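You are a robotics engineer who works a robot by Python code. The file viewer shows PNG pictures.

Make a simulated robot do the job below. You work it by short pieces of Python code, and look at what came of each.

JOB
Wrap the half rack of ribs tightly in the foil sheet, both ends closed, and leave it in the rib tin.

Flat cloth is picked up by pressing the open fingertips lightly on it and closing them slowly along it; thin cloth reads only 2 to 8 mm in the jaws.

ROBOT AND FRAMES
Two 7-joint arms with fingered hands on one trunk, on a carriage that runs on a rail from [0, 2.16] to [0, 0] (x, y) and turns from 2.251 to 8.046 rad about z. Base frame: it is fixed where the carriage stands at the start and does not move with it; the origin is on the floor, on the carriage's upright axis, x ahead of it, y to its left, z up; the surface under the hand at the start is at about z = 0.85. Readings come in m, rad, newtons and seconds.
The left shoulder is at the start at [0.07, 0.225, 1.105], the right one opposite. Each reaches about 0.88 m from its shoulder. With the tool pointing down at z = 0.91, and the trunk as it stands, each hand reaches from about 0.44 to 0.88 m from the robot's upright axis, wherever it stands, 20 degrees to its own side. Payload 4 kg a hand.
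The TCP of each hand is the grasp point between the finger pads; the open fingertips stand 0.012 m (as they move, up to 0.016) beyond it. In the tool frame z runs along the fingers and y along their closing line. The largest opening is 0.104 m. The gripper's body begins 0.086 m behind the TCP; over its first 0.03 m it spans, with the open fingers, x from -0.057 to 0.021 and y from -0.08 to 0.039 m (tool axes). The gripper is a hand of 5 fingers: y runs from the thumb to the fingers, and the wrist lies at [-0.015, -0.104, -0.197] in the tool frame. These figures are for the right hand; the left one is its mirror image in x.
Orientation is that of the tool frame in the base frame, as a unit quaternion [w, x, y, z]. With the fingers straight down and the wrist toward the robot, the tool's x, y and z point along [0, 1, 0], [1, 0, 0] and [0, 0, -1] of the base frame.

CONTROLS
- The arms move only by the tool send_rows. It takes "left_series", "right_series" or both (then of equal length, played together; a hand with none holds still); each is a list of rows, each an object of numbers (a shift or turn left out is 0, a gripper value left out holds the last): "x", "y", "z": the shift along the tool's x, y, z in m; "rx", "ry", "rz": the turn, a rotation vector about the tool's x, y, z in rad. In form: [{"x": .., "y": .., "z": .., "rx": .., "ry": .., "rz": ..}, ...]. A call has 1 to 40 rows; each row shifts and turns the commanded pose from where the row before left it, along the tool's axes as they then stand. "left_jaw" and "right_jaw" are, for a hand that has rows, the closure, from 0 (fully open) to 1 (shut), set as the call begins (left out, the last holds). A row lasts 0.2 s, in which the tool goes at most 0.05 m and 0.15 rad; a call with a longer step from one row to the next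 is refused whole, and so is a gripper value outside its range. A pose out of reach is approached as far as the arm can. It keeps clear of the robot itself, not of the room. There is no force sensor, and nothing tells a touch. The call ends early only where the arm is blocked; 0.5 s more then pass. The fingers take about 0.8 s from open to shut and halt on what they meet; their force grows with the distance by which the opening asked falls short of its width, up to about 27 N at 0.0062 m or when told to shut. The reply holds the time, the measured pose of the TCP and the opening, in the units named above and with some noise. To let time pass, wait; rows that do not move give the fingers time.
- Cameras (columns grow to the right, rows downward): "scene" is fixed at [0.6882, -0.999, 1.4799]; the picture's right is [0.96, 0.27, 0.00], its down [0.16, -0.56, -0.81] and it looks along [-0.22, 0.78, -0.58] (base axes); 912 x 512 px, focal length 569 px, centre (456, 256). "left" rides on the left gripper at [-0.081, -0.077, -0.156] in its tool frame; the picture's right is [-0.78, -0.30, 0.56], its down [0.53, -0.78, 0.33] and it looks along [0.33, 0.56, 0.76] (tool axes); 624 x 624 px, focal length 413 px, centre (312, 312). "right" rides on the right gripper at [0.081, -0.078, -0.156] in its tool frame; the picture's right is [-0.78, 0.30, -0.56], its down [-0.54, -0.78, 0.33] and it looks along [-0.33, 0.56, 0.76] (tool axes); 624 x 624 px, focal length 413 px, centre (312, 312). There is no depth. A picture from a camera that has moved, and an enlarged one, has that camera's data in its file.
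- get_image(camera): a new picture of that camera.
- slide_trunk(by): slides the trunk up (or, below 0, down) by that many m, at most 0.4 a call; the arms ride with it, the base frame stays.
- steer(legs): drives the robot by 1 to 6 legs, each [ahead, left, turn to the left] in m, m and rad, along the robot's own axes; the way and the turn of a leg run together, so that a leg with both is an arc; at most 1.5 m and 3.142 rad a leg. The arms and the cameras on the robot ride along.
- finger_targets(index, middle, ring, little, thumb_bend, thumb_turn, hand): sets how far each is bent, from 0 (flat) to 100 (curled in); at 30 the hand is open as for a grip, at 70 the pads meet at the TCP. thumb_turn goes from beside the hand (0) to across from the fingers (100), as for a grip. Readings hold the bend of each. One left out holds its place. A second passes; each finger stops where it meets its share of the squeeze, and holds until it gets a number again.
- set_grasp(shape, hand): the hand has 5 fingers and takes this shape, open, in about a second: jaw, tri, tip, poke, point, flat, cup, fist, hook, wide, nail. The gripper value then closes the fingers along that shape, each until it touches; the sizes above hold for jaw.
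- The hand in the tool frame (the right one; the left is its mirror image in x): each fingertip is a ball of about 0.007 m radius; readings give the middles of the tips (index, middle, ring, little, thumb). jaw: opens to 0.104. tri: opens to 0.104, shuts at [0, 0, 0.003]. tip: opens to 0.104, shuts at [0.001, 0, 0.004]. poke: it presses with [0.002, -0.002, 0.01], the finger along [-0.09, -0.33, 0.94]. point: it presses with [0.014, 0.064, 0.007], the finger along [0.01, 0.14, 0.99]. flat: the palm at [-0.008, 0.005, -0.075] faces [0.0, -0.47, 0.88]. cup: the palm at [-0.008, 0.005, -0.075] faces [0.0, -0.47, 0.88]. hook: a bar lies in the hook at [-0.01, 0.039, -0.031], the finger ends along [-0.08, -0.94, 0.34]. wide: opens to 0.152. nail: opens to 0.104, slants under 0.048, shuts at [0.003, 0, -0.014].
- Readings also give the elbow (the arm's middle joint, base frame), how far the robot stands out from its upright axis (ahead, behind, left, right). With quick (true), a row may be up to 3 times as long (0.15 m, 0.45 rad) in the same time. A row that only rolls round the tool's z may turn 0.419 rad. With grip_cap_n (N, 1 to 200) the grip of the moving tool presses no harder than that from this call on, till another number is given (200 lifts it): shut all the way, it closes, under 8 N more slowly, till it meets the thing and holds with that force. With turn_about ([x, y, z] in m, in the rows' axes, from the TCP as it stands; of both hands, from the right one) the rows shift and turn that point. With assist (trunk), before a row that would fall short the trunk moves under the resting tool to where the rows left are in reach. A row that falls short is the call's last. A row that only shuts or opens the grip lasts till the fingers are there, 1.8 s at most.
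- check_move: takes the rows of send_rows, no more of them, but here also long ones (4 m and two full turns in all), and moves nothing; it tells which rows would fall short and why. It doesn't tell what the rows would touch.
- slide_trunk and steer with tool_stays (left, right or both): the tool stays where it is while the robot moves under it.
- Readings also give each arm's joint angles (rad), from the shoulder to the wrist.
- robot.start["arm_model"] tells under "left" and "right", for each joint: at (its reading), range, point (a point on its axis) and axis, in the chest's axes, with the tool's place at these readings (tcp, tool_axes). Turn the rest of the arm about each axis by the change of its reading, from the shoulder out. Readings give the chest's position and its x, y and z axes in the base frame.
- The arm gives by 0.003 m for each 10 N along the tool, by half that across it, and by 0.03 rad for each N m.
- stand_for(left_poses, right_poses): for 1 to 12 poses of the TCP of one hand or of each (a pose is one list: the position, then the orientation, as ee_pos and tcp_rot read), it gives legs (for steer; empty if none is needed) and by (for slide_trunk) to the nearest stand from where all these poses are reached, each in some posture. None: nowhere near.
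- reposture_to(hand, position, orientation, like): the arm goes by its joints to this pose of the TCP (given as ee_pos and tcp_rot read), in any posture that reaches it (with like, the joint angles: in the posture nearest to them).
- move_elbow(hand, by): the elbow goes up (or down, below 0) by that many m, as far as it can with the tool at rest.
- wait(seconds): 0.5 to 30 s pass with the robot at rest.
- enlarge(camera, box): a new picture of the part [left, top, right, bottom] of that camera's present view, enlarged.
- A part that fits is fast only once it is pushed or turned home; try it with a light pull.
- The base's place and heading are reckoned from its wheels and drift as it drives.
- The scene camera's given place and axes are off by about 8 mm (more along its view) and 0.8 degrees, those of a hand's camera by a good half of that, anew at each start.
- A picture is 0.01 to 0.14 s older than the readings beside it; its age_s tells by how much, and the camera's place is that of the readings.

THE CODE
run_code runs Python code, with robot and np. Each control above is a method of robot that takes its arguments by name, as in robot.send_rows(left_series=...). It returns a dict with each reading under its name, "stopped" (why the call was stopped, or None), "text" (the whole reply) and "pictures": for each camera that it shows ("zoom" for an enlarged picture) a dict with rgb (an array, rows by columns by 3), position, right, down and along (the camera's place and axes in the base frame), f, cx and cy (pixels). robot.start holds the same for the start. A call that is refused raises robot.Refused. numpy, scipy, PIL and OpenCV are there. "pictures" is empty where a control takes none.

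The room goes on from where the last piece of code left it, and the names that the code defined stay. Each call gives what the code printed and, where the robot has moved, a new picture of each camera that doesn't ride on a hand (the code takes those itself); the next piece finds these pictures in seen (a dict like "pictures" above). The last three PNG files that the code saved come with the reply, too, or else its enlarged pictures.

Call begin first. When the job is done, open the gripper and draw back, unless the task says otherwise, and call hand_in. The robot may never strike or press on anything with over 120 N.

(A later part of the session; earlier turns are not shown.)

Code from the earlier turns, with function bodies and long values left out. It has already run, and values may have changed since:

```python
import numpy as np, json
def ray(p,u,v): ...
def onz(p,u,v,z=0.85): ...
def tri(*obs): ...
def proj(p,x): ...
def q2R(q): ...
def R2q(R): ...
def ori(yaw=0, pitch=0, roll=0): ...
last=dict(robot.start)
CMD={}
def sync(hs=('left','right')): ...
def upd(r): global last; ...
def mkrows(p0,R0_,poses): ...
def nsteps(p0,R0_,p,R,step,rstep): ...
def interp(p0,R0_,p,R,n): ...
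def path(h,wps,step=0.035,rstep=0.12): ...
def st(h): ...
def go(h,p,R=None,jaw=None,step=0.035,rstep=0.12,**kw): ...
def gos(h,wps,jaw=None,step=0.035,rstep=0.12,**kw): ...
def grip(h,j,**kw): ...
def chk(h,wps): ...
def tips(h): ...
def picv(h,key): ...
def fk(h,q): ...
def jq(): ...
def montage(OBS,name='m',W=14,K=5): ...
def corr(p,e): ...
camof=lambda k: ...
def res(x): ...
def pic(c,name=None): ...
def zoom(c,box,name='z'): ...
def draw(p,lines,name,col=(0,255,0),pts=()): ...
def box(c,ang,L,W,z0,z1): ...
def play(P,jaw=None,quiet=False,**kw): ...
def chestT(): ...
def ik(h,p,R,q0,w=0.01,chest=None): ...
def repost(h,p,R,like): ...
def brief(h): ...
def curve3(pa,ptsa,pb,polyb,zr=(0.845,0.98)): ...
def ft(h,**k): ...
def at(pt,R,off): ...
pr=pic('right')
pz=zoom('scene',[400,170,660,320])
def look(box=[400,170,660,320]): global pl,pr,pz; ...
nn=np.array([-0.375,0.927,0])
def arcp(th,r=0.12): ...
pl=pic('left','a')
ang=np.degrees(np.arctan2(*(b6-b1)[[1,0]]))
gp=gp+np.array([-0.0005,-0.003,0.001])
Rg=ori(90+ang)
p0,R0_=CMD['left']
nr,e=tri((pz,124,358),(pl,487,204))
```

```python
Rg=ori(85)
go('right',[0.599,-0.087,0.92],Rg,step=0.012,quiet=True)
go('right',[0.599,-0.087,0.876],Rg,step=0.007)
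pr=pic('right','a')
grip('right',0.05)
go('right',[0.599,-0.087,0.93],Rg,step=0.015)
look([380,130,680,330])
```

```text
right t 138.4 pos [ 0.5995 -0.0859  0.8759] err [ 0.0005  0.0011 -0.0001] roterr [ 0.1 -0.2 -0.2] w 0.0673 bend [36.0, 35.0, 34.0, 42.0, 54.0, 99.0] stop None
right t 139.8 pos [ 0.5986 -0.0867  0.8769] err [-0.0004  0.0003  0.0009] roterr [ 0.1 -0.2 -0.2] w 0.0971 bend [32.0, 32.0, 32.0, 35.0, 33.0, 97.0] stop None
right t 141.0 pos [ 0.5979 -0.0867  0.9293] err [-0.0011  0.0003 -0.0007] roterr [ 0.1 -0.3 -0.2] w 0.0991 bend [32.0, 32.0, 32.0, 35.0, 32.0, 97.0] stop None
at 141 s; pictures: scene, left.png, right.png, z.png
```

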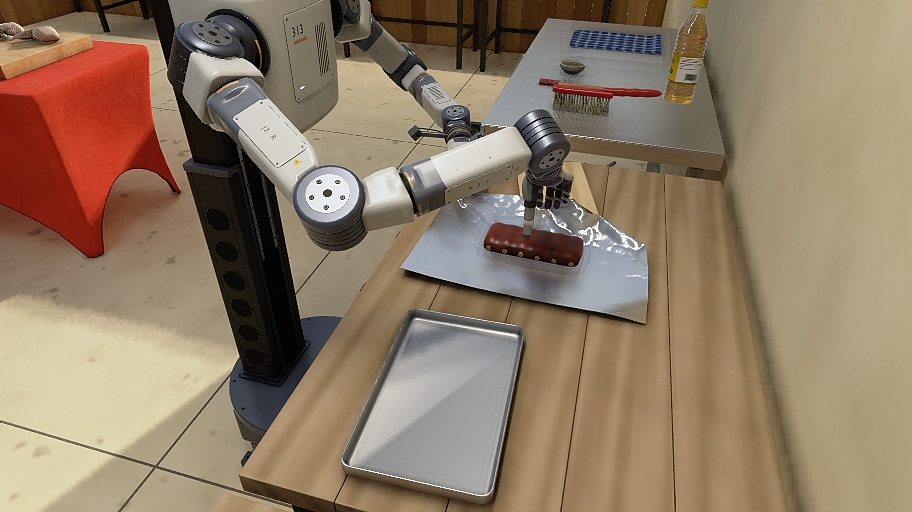

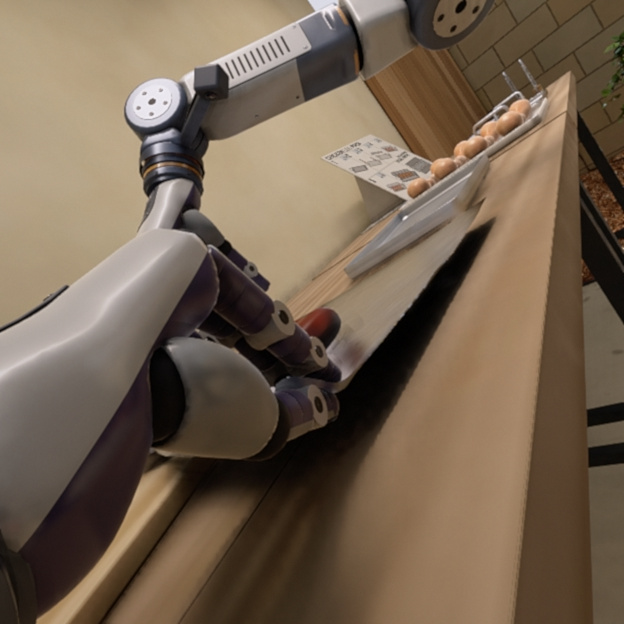

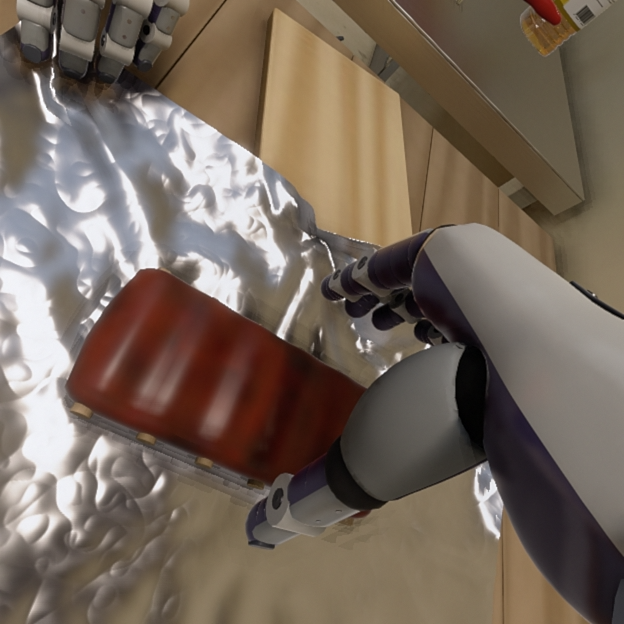

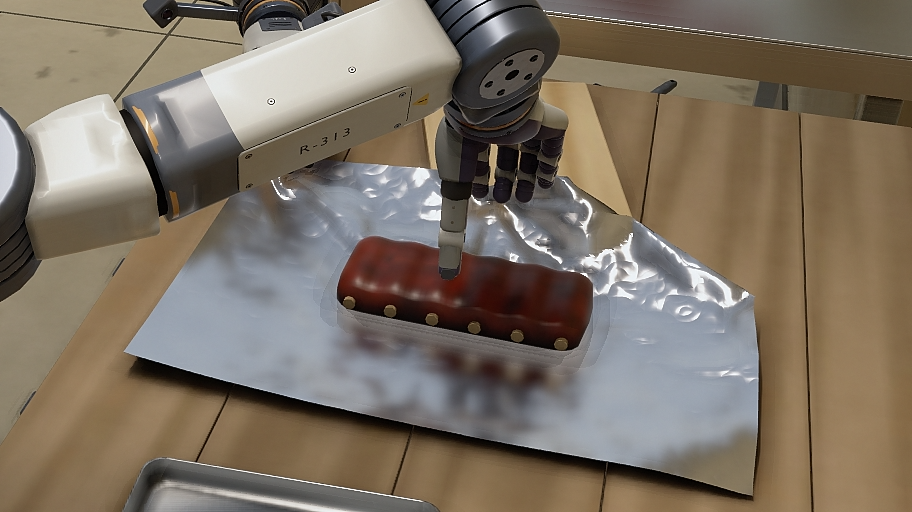

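```python
nr,e=tri((pz,125,351),(pl,485,197));print(nr,e)
b1=onz(pr,80,410,0.868);print(b1,tri((pz,349,302),(pr,80,410)),onz(pz,561,344,0.869))
RR=ori(88,-42)
grip('right',0.5)
offT=np.array(last['right_fingertips'][4]);print(offT)
wps=[at([0.50,-0.24,0.95],ori(88,-20),offT),at([0.41,-0.265,0.90],RR,offT),at([0.41,-0.265,0.862],RR,offT),at([0.41,-0.215,0.86],RR,offT),at([0.60,-0.22,0.86],RR,offT)]
r=chk('right',wps)
gos('right',wps[:2])
go('right',*wps[2],step=0.012);print(tips('right'));jq()
look([330,180,630,380])
```

```text
[ 0.384  -0.2314  0.8723] [0.0005, 0.0005]
[ 0.519  -0.1197  0.868 ] (array([ 0.5188, -0.1195,  0.8663]), [0.0002, 0.0002]) [ 0.676  -0.1317  0.869 ]
right t 142.6 pos [ 0.598  -0.0866  0.929 ] err [-0.001   0.0004 -0.001 ] roterr [ 0.1 -0.2 -0.2] w 0.0511 bend [51.0, 50.0, 49.0, 50.0, 50.0, 100.0] stop None
[ 0.0003 -0.0326  0.0032]
every row is in reach
right fingertips at the last pose, as now bent (base frame): [[0.596, -0.172, 0.903], [0.613, -0.172, 0.903], [0.629, -0.174, 0.907], [0.645, -0.182, 0.917], [0.6, -0.221, 0.86]]
right t 144.9 pos [ 0.4102 -0.2433  0.9236] err [-0.0009 -0.0004 -0.0006] roterr [ 0.  -0.2 -0.1] w 0.0515 bend [50.0, 50.0, 49.0, 50.0, 51.0, 100.0] stop None
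right t 146.2 pos [ 0.4104 -0.2424  0.8857] err [-0.0007  0.0005 -0.0005] roterr [ 0.  -0.1 -0.1] w 0.0515 bend [50.0, 50.0, 49.0, 50.0, 51.0, 100.0] stop None
[[ 0.4056 -0.2151  0.9049]
 [ 0.4224 -0.2158  0.9044]
 [ 0.4385 -0.2191  0.9092]
 [ 0.4543 -0.2244  0.9184]
 [ 0.4096 -0.2648  0.861 ]]
left [0.246, 0.908, -0.836, 2.042, 2.178, -0.316, -1.445] elbow [0.1378, 0.4835, 0.9876]
right [0.119, 1.044, -0.375, 1.644, 2.443, -1.258, -1.689] elbow [0.1077, -0.515, 1.0255]
chest [-0.0002, 0.0002, 1.1994] [-0.0005, -0.0031, -0.006]
at 146 s; pictures: scene, left.png, right.png, z.png
```

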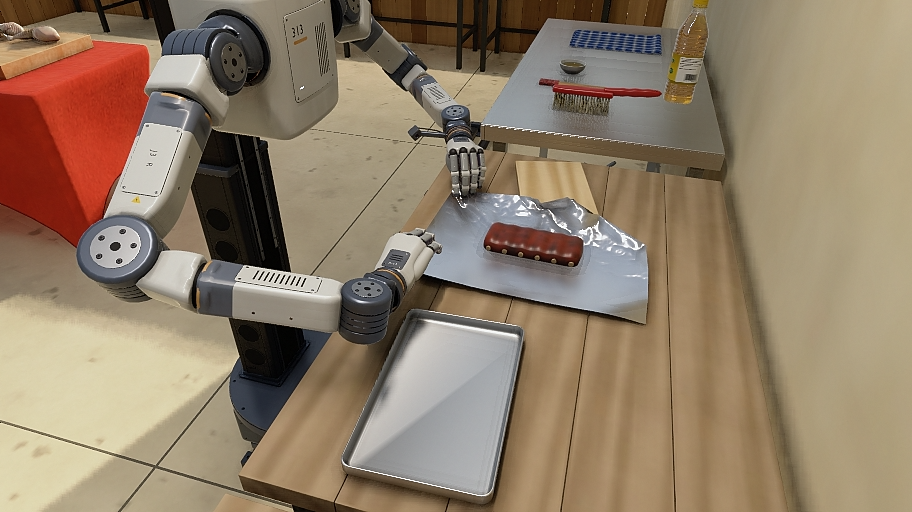

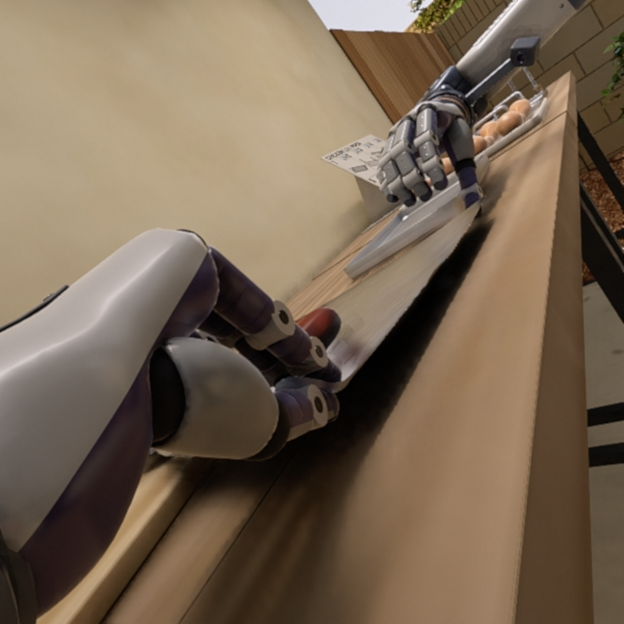

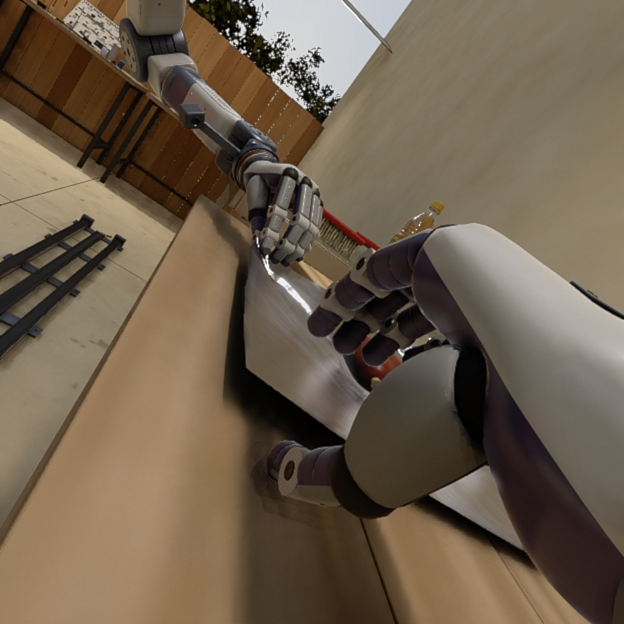

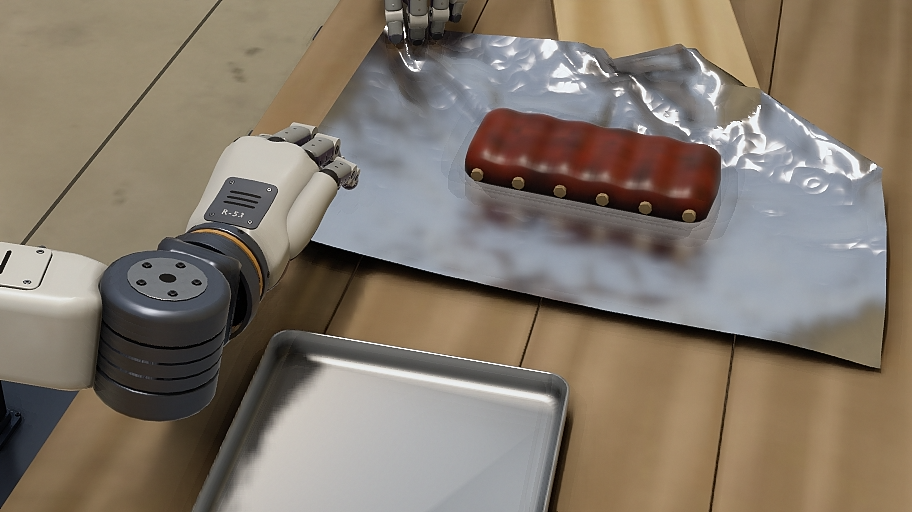

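```python
go('right',*at([0.41,-0.217,0.8605],RR,offT),step=0.012)
pr=pic('right','a')
go('right',*at([0.50,-0.219,0.8605],RR,offT),step=0.015)
pr=pic('right','b')
go('right',*at([0.592,-0.221,0.8605],RR,offT),step=0.015)
pr=pic('right','c');print(tips('right'))
```

```text
right t 147.6 pos [ 0.4105 -0.1959  0.8848] err [-0.0006 -0.001   0.0001] roterr [ 0.2 -0.1  0. ] w 0.0515 bend [50.0, 50.0, 49.0, 50.0, 51.0, 100.0] stop None
right t 149.6 pos [ 0.5019 -0.1977  0.8852] err [ 0.0008 -0.0008  0.0005] roterr [ 0.  -0.1  0. ] w 0.0515 bend [50.0, 50.0, 49.0, 50.0, 51.0, 100.0] stop None
right t 151.5 pos [ 0.5921 -0.2005  0.8831] err [-0.001  -0.0016 -0.0016] roterr [ 0.2 -0.1 -0.1] w 0.0513 bend [50.0, 50.0, 49.0, 50.0, 51.0, 100.0] stop None
[[ 0.5873 -0.1731  0.9022]
 [ 0.6041 -0.1738  0.9017]
 [ 0.6202 -0.1772  0.9065]
 [ 0.636  -0.1824  0.9157]
 [ 0.5916 -0.2226  0.8588]]
at 152 s; pictures: scene, a.png, b.png, c.png
```

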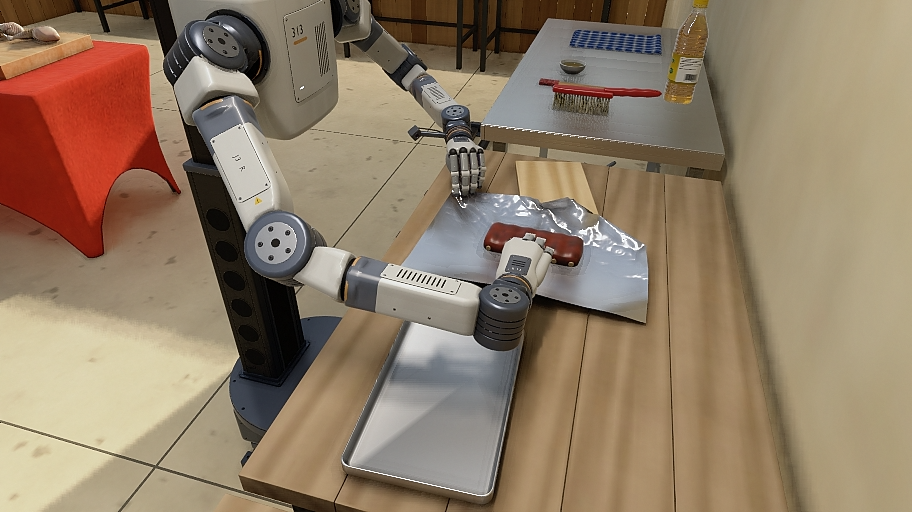

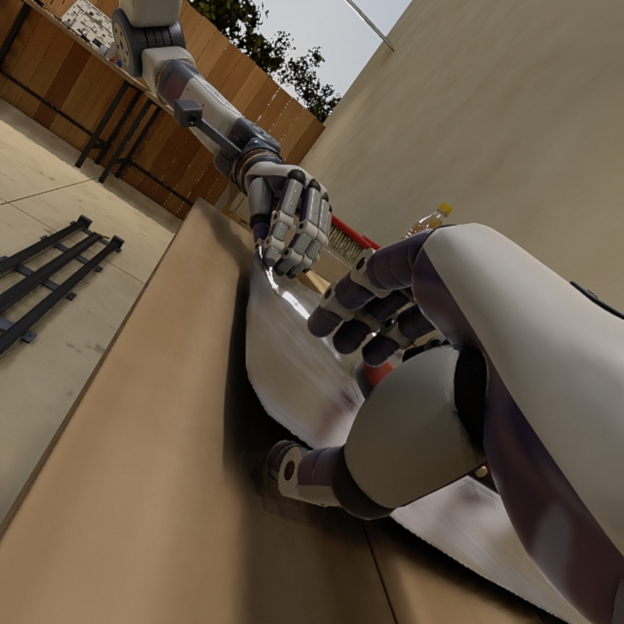

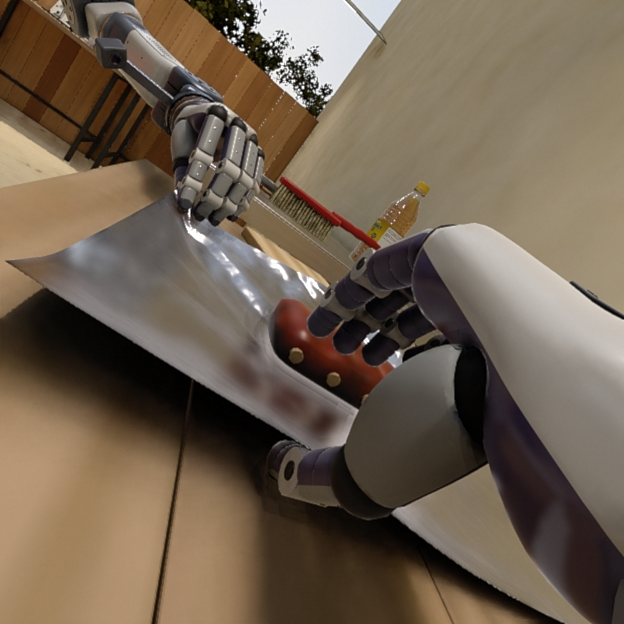

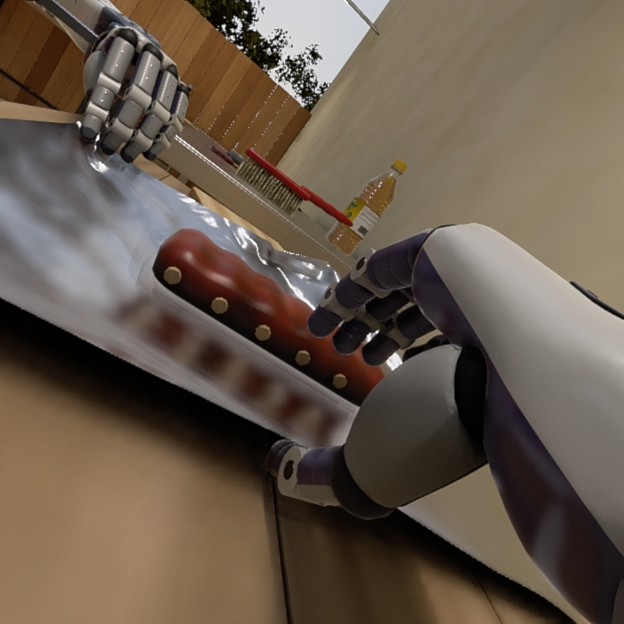

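```python
grip('left',0.72)
p0,R0_=CMD['left']
go('left',p0+nn*0.05+[0,0,0.012],R0_,step=0.015)
look([330,150,670,350])
```

```text
left t 153.1 pos [0.4156 0.0458 0.8816] err [-0.0017  0.0015 -0.0015] roterr [-0.2 -0.1  0.1] w 0.0283 bend [59.0, 59.0, 59.0, 59.0, 59.0, 100.0] stop None
left t 154.4 pos [0.3964 0.0942 0.8936] err [-0.0021  0.0035 -0.0015] roterr [-0.3 -0.2  0.1] w 0.0287 bend [59.0, 59.0, 59.0, 59.0, 59.0, 100.0] stop None
at 154 s; pictures: scene, left.png, right.png, z.png
```

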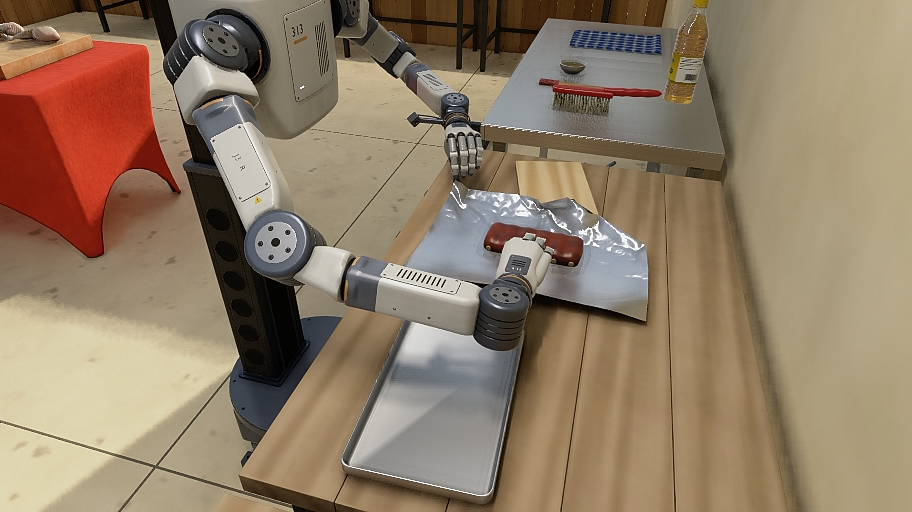

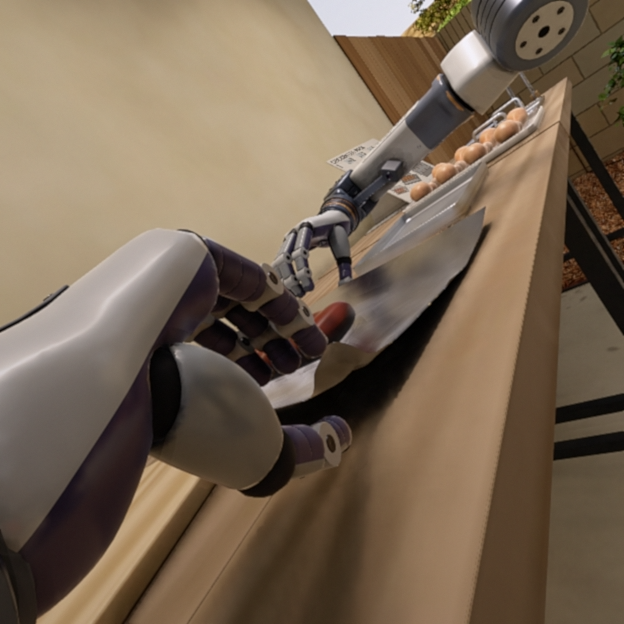

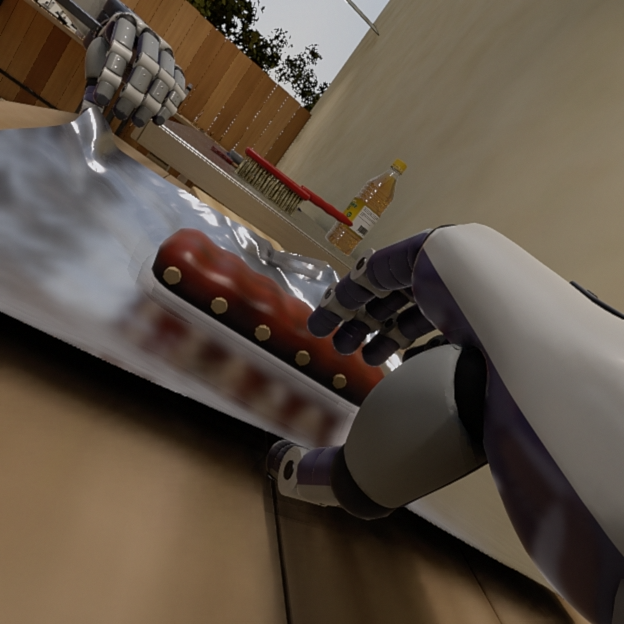

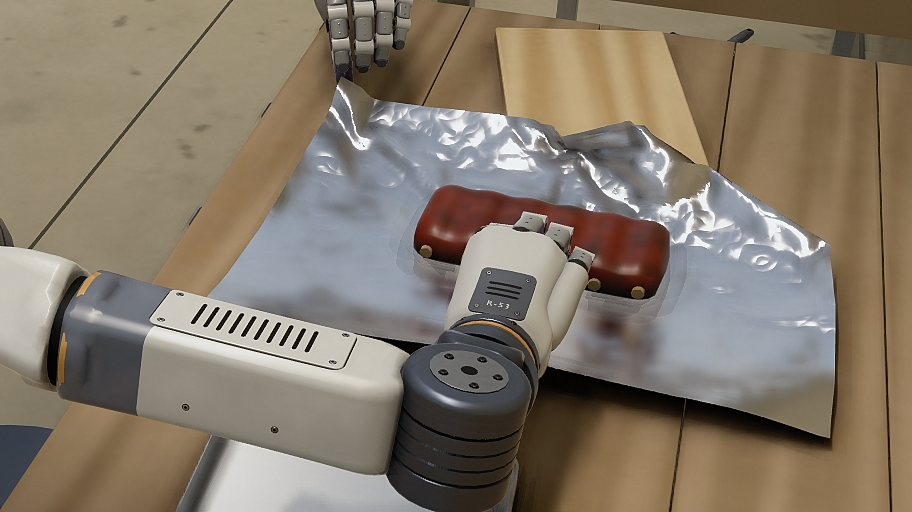

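```python
p0,R0_=CMD['left']
gos('left',[(p0+[0.02,0.02,0.06],ori(-68,-30)),([0.52,0.10,1.02],ori(-70,-5))],quiet=True)
def thp(th,r=0.097,x=0.592,yh=-0.123):
    t=np.radians(th);return [x,yh-r*np.cos(t)-0.008*np.sin(t),0.853+r*np.sin(t)-0.008*np.cos(t)]
gos('right',[at(thp(th),ori(88,-min(42,90-th)),offT) for th in [15,30,45,60,72,82]],step=0.012)
look([330,150,670,350])
```

```text
right t 159.7 pos [ 0.5932 -0.1137  0.9566] err [-0.0002 -0.0011  0.001 ] roterr [ 0.1  0.  -0. ] w 0.0515 bend [50.0, 50.0, 49.0, 50.0, 51.0, 100.0] stop None
at 160 s; pictures: scene, left.png, right.png, z.png
```

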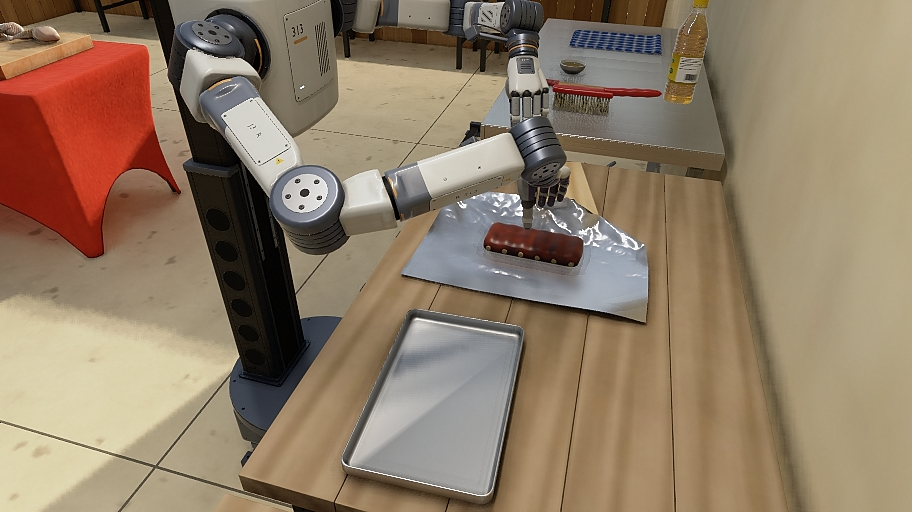

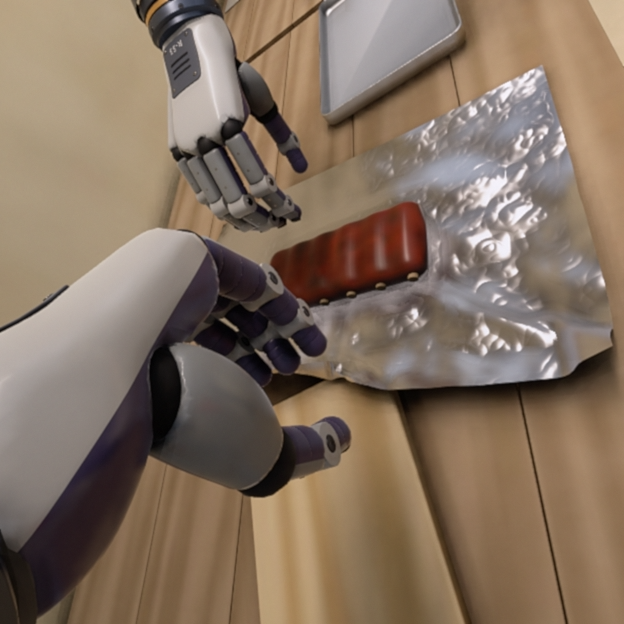

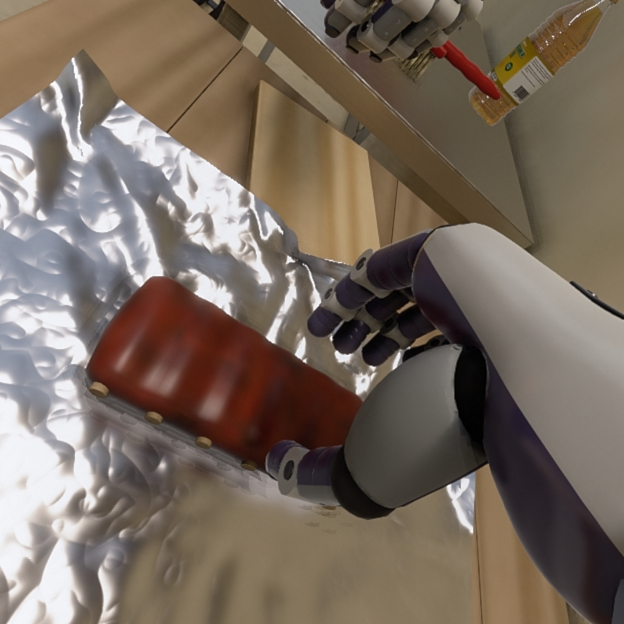

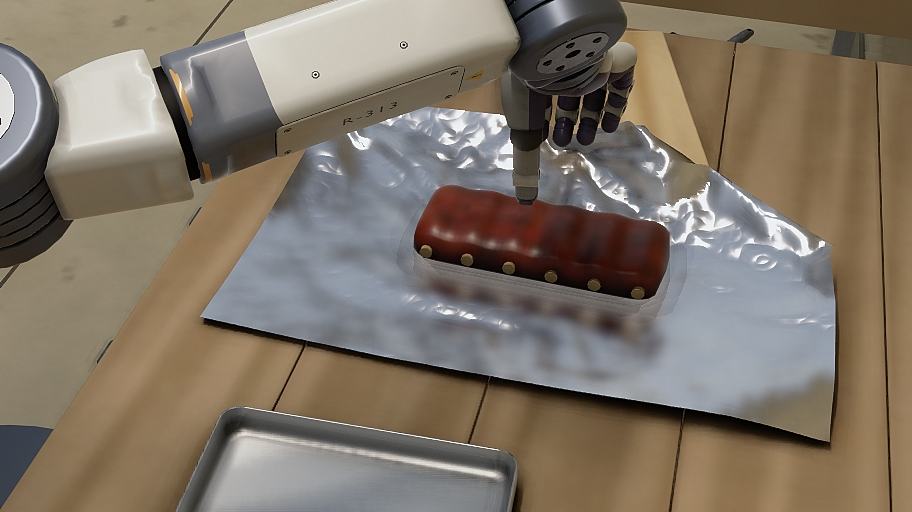

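```python
print(tri((pz,202,317),(pl,542,66)))
curve3(pl,[(500,86),(453,109),(400,136),(353,159),(310,177)],pz,[(202,317),(306,339),(490,374),(686,406),(750,421),(830,441)],(0.845,0.9))
gos('right',[at([0.592,-0.24,0.94],ori(88,-25),offT),at([0.592,-0.275,0.90],RR,offT)],quiet=True)
go('right',*at([0.592,-0.268,0.864],RR,offT),step=0.012)
pr=pic('right')
```

```text
(array([ 0.3826, -0.2314,  0.857 ]), [0.0003, 0.0003])
(500, 86) [ 0.4194 -0.233   0.8575] 0.5
(453, 109) [ 0.466  -0.2348  0.8575] 0.5
(400, 136) [ 0.5262 -0.2359  0.857 ] 0.5
(353, 159) [ 0.587  -0.2368  0.858 ] 0.5
(310, 177) [ 0.6486 -0.24    0.8615] 0.1
right t 162.6 pos [ 0.5934 -0.2465  0.888 ] err [ 0.0003 -0.0006 -0.0002] roterr [ 0.2 -0.3  0.1] w 0.0517 bend [50.0, 50.0, 49.0, 50.0, 51.0, 100.0] stop None
at 163 s; pictures: scene, right.png
```

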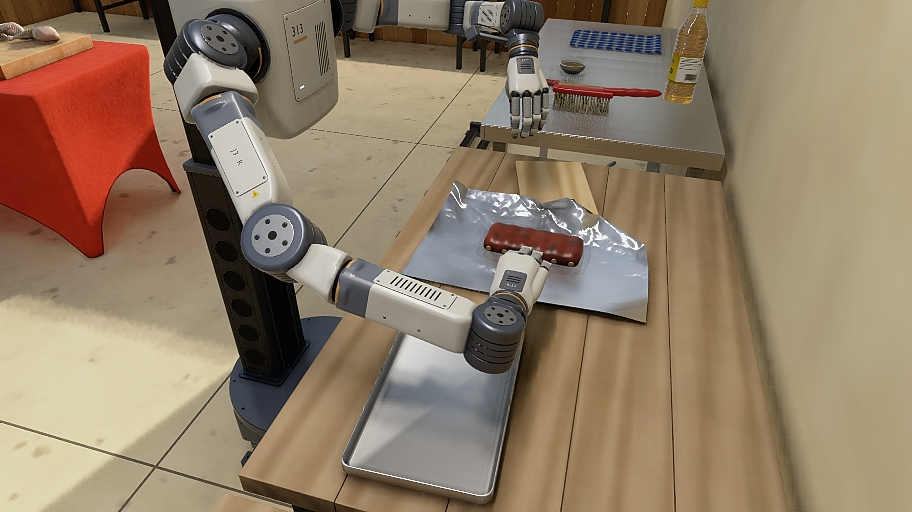

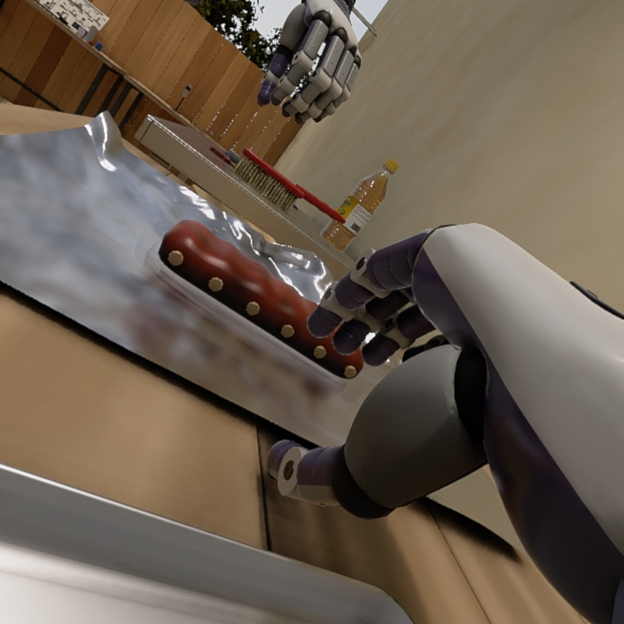

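```python
curve3(pr,[(5,283),(130,350),(255,416),(310,443),(430,497),(480,523),(516,548)],pz,[(202,317),(306,339),(490,374),(686,406),(750,421),(830,441)],(0.845,0.9))
print(tri((pr,517,549),(pz,830,441)))
print(tri((pr,176,258),(pz,426,251)),tri((pr,350,372),(pz,638,293)))
```

```text
(5, 283) [ 0.4677 -0.2294  0.8525] 0.1
(130, 350) [ 0.521  -0.2282  0.851 ] 0.1
(255, 416) [ 0.5891 -0.2283  0.8505] 0.1
(310, 443) [ 0.6249 -0.2278  0.851 ] 0.1
(430, 497) [ 0.7051 -0.238   0.8615] 0.1
(480, 523) [ 0.743 -0.244  0.865] 0.1
(516, 548) [ 0.7871 -0.2425  0.8605] 0.1
(array([ 0.8125, -0.2304,  0.8511]), [0.0021, 0.0021])
(array([ 0.5197, -0.122 ,  0.8675]), [0.0005, 0.0005]) (array([ 0.6762, -0.1292,  0.867 ]), [0.0001, 0.0001])
at 163 s; pictures: none, as the robot has not moved
```

```python
R2=ori(62,-42)
r=chk('right',[at([0.70,-0.275,0.866],R2,offT),at([0.715,-0.22,0.858],R2,offT)])
go('right',*at([0.70,-0.272,0.866],R2,offT),step=0.02,quiet=True)
for z in [0.860,0.858]:
    go('right',*at([0.705,-0.262,z],R2,offT),step=0.01,quiet=True);brief('right')
pr=pic('right','a')
go('right',*at([0.718,-0.232,0.858],R2,offT),step=0.006,quiet=True);brief('right')
pr=pic('right','b');pl=pic('left')
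```

```text
every row is in reach
right fingertips at the last pose, as now bent (base frame): [[0.733, -0.175, 0.901], [0.748, -0.183, 0.901], [0.761, -0.192, 0.905], [0.772, -0.205, 0.915], [0.714, -0.222, 0.857]]
cmd [ 0.7156 -0.2426  0.8842] err [-0.0008 -0.0006  0.0009] rot [ 0.2 -0.2  0. ] w 0.0516 tipz [0.9042 0.9037 0.9085 0.9178 0.8612] [50.0, 50.0, 49.0, 50.0, 51.0, 100.0]
cmd [ 0.7156 -0.2426  0.8822] err [-0.001  -0.0024  0.0008] rot [ 0.3 -0.1  0.1] w 0.051 tipz [0.902  0.9016 0.9063 0.9156 0.8595] [50.0, 50.0, 49.0, 50.0, 51.0, 100.0]
cmd [ 0.7286 -0.2126  0.8822] err [-0.0017 -0.0035  0.003 ] rot [ 0.4 -0.3  0. ] w 0.0523 tipz [0.9042 0.9037 0.9086 0.9178 0.8603] [50.0, 50.0, 49.0, 50.0, 50.0, 100.0]
at 168 s; pictures: scene, a.png, b.png, left.png
```

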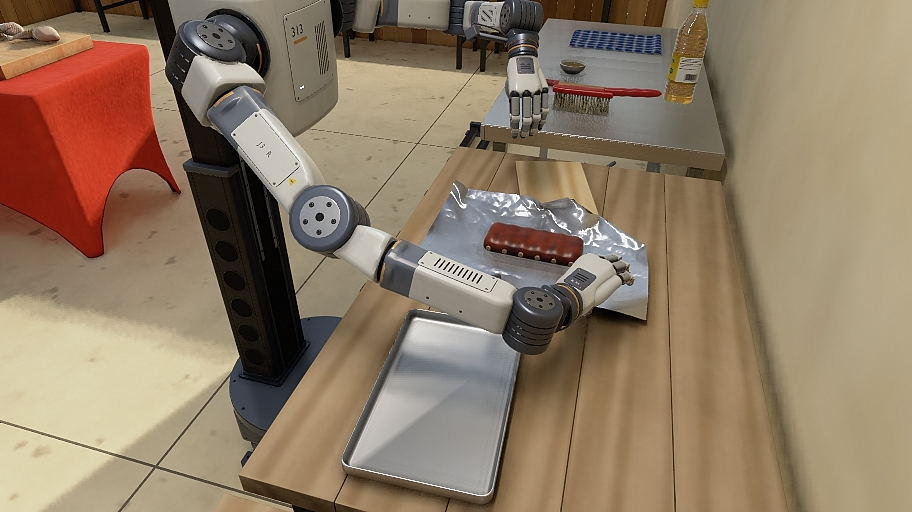

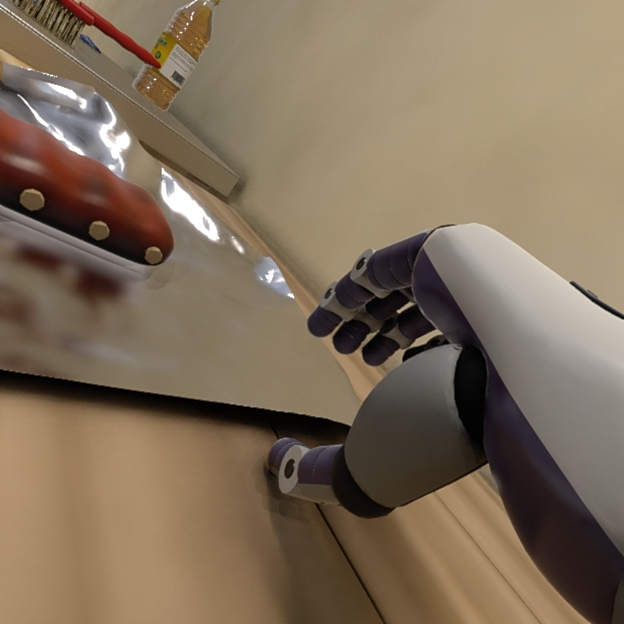

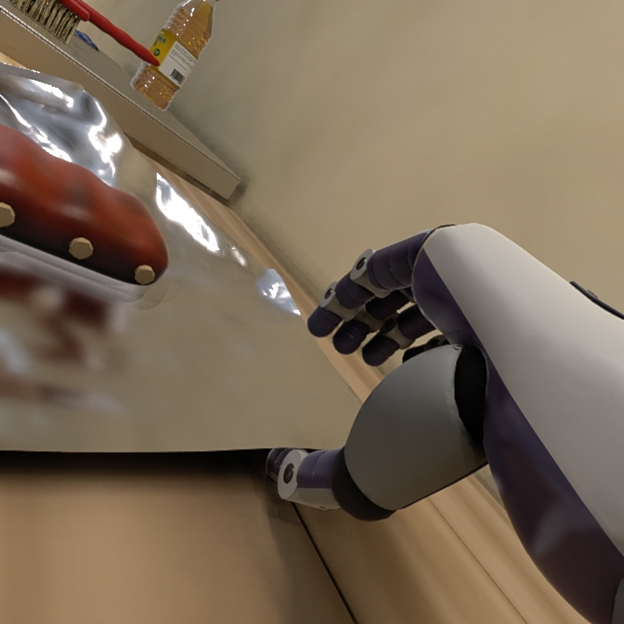

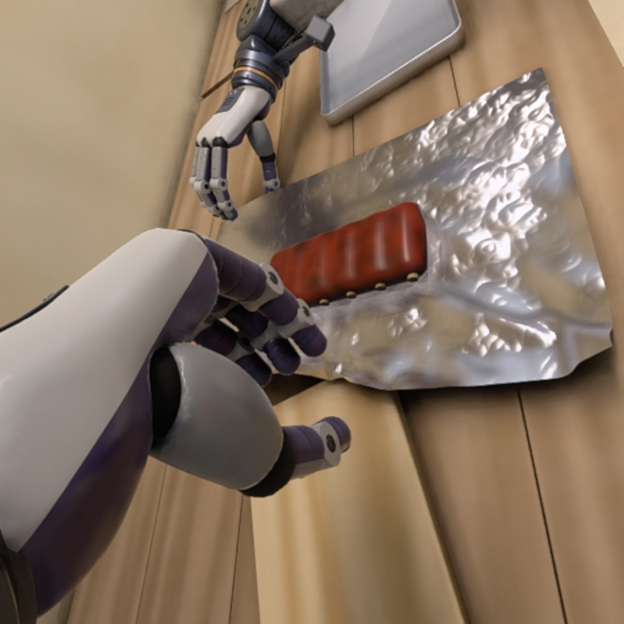

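```python
gos('right',[at([0.715,-0.218,0.863],R2,offT),at([0.66,-0.212,0.863],ori(75,-42),offT),at([0.596,-0.208,0.863],RR,offT)],step=0.012)
pr=pic('right','a')
gos('right',[at(thp(th,r,0.596),ori(88,-min(42,90-th)),offT) for th,r in [(20,0.078),(35,0.074),(50,0.072)]],step=0.012)
look([330,150,670,350])
```

```text
right t 170.9 pos [ 0.5959 -0.1868  0.8868] err [-0.0012 -0.0009 -0.0004] roterr [ 0.3 -0.2 -0.1] w 0.0521 bend [50.0, 50.0, 49.0, 50.0, 50.0, 100.0] stop None
right t 172.5 pos [ 0.5965 -0.1528  0.9257] err [-0.0006 -0.0003 -0.0007] roterr [-0.2 -0.1  0. ] w 0.0521 bend [50.0, 50.0, 49.0, 50.0, 50.0, 100.0] stop None
at 173 s; pictures: scene, left.png, right.png, z.png
```

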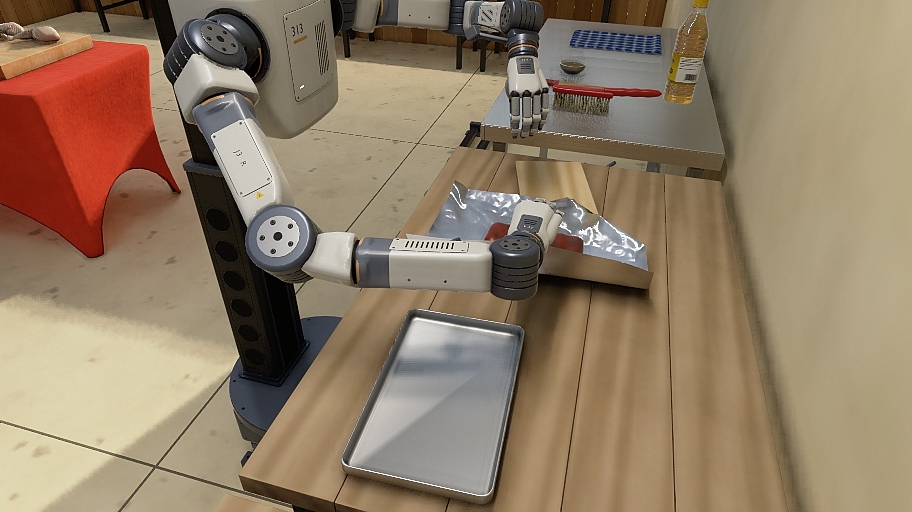

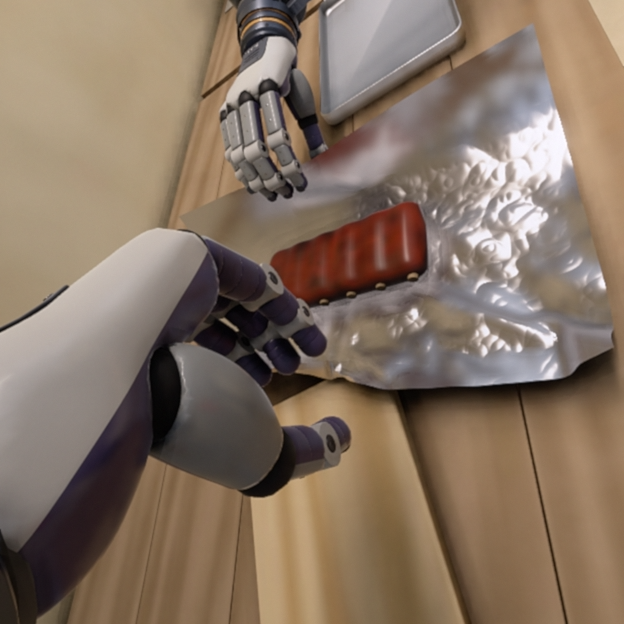

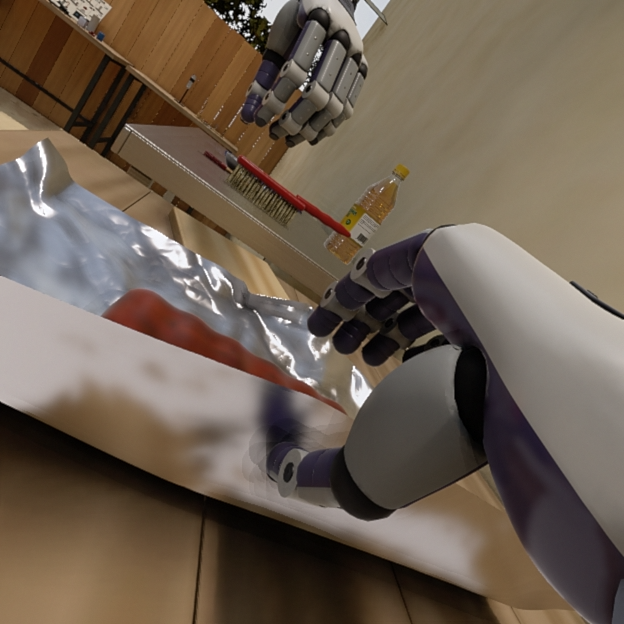

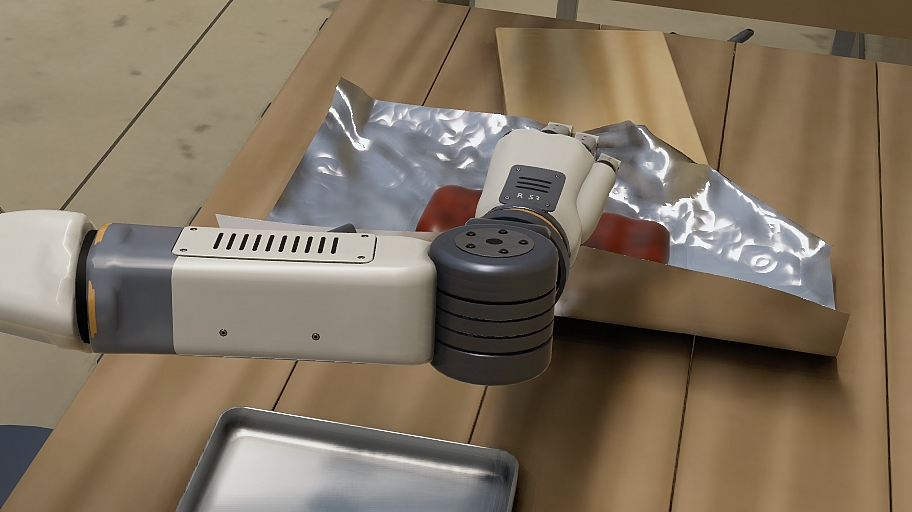

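```python
print(tri((pz,216,214),(pl,532,24)),tri((pz,850,313),(pl,181,216)))
print(tips('right'))
curve3(pl,[(453,69),(353,131),(250,186)],pz,[(216,214),(430,232),(585,248),(700,270),(780,292),(850,313)],(0.86,0.98))
curve3(pl,[(548,90),(556,115),(563,140),(572,175),(590,250)],pz,[(216,214),(235,260),(270,218),(300,160)],(0.845,0.98))
```

```text
(array([ 0.3847, -0.1985,  0.9234]), [0.0002, 0.0002]) (array([ 0.8084, -0.2023,  0.9304]), [0.0004, 0.0004])
[[ 0.5918 -0.1249  0.944 ]
 [ 0.6086 -0.1256  0.9436]
 [ 0.6247 -0.1289  0.9484]
 [ 0.6405 -0.1339  0.9578]
 [ 0.5956 -0.1762  0.9013]]
(453, 69) [ 0.4475 -0.1942  0.926 ] 0.5
(353, 131) [ 0.5461 -0.1837  0.928 ] 0.3
(250, 186) [ 0.6788 -0.1823  0.932 ] 0.5
(548, 90) [ 0.3862 -0.1752  0.876 ] 0.0
(556, 115) [ 0.3859 -0.1579  0.8625] 0.1
(563, 140) [ 0.3871 -0.1308  0.8595] 0.2
(572, 175) [ 0.3893 -0.0954  0.856 ] 0.1
(590, 250) [ 0.3949 -0.0193  0.864 ] 5.6
at 173 s; pictures: none, as the robot has not moved
```

```python
gos('right',[at([0.596,-0.158,0.897],ori(88,-28),offT),at([0.596,-0.140,0.893],ori(88,-12),offT)],step=0.008)
pl=pic('left','a');pz=zoom('scene',[330,150,670,350],'b')
gos('right',[at([0.596,-0.17,0.897],ori(88,-25),offT),at([0.596,-0.215,0.90],ori(88,-40),offT),at([0.596,-0.27,0.92],ori(88,-40),offT)],step=0.015)
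pl=pic('left','c')
```

```text
right t 175.0 pos [ 0.5974 -0.1103  0.9023] err [ 0.     -0.0015 -0.0006] roterr [-0.3 -0.3  0. ] w 0.0521 bend [50.0, 50.0, 49.0, 50.0, 50.0, 100.0] stop None
right t 177.9 pos [ 0.5974 -0.2485  0.9434] err [ 0.0003 -0.0014 -0.    ] roterr [-0.  -0.1  0.2] w 0.0521 bend [50.0, 50.0, 49.0, 50.0, 50.0, 100.0] stop None
at 178 s; pictures: scene, a.png, b.png, c.png
```

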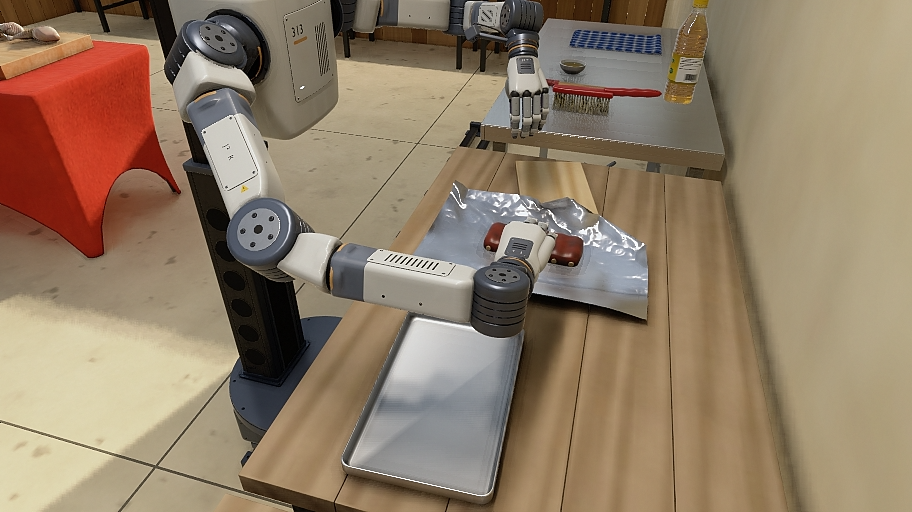

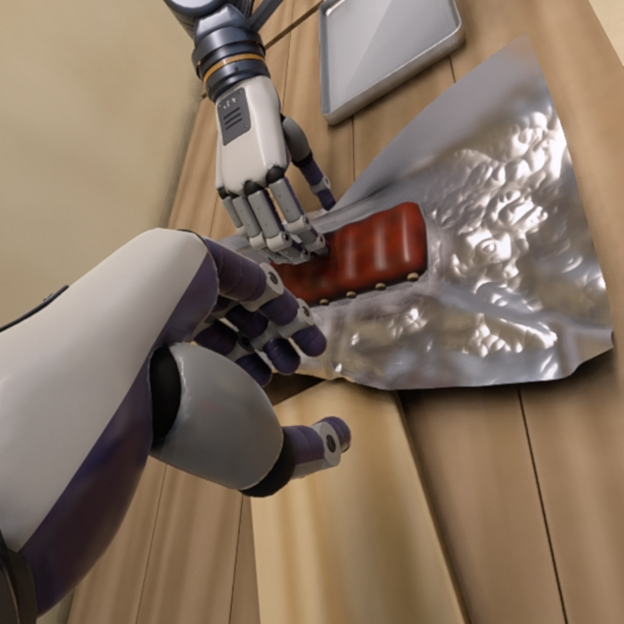

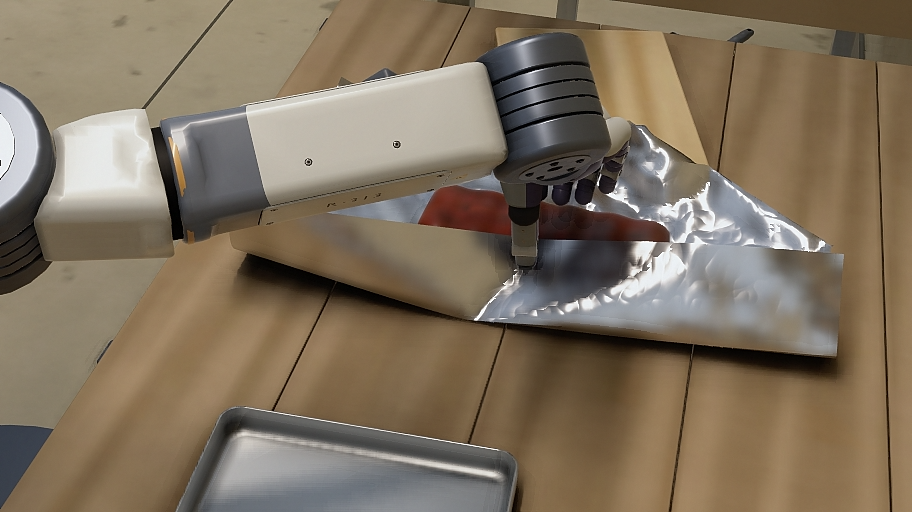

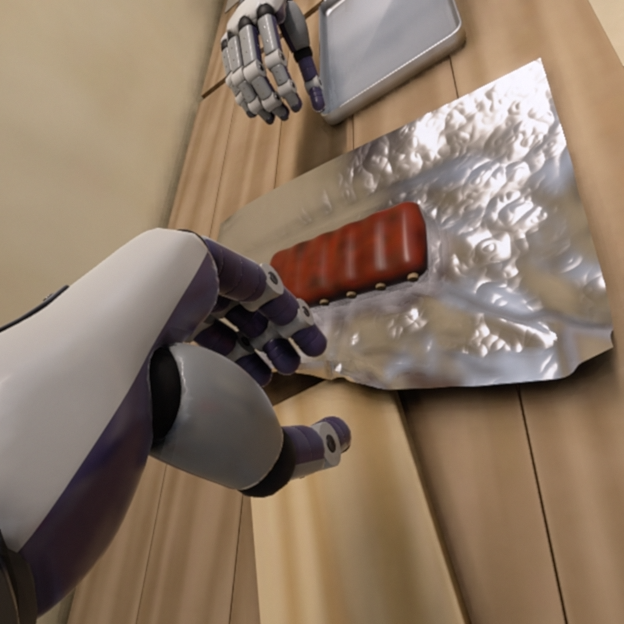

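```python
gos('right',[([0.56,-0.33,1.0],ori(70,-10))],quiet=True)
pz=zoom('scene',[400,160,680,320]);pr=pic('right')
print(pz['f'])
go('left',[0.56,0.16,0.96],ori(-80,-20))
plB=pic('left')
```

```text
1820.4
left t 180.9 pos [0.5603 0.16   0.9586] err [ 0.0003  0.     -0.0014] roterr [-0.2  0.2 -0.1] w 0.0288 bend [59.0, 59.0, 59.0, 59.0, 59.0, 100.0] stop None
at 181 s; pictures: scene, z.png, right.png, left.png
```

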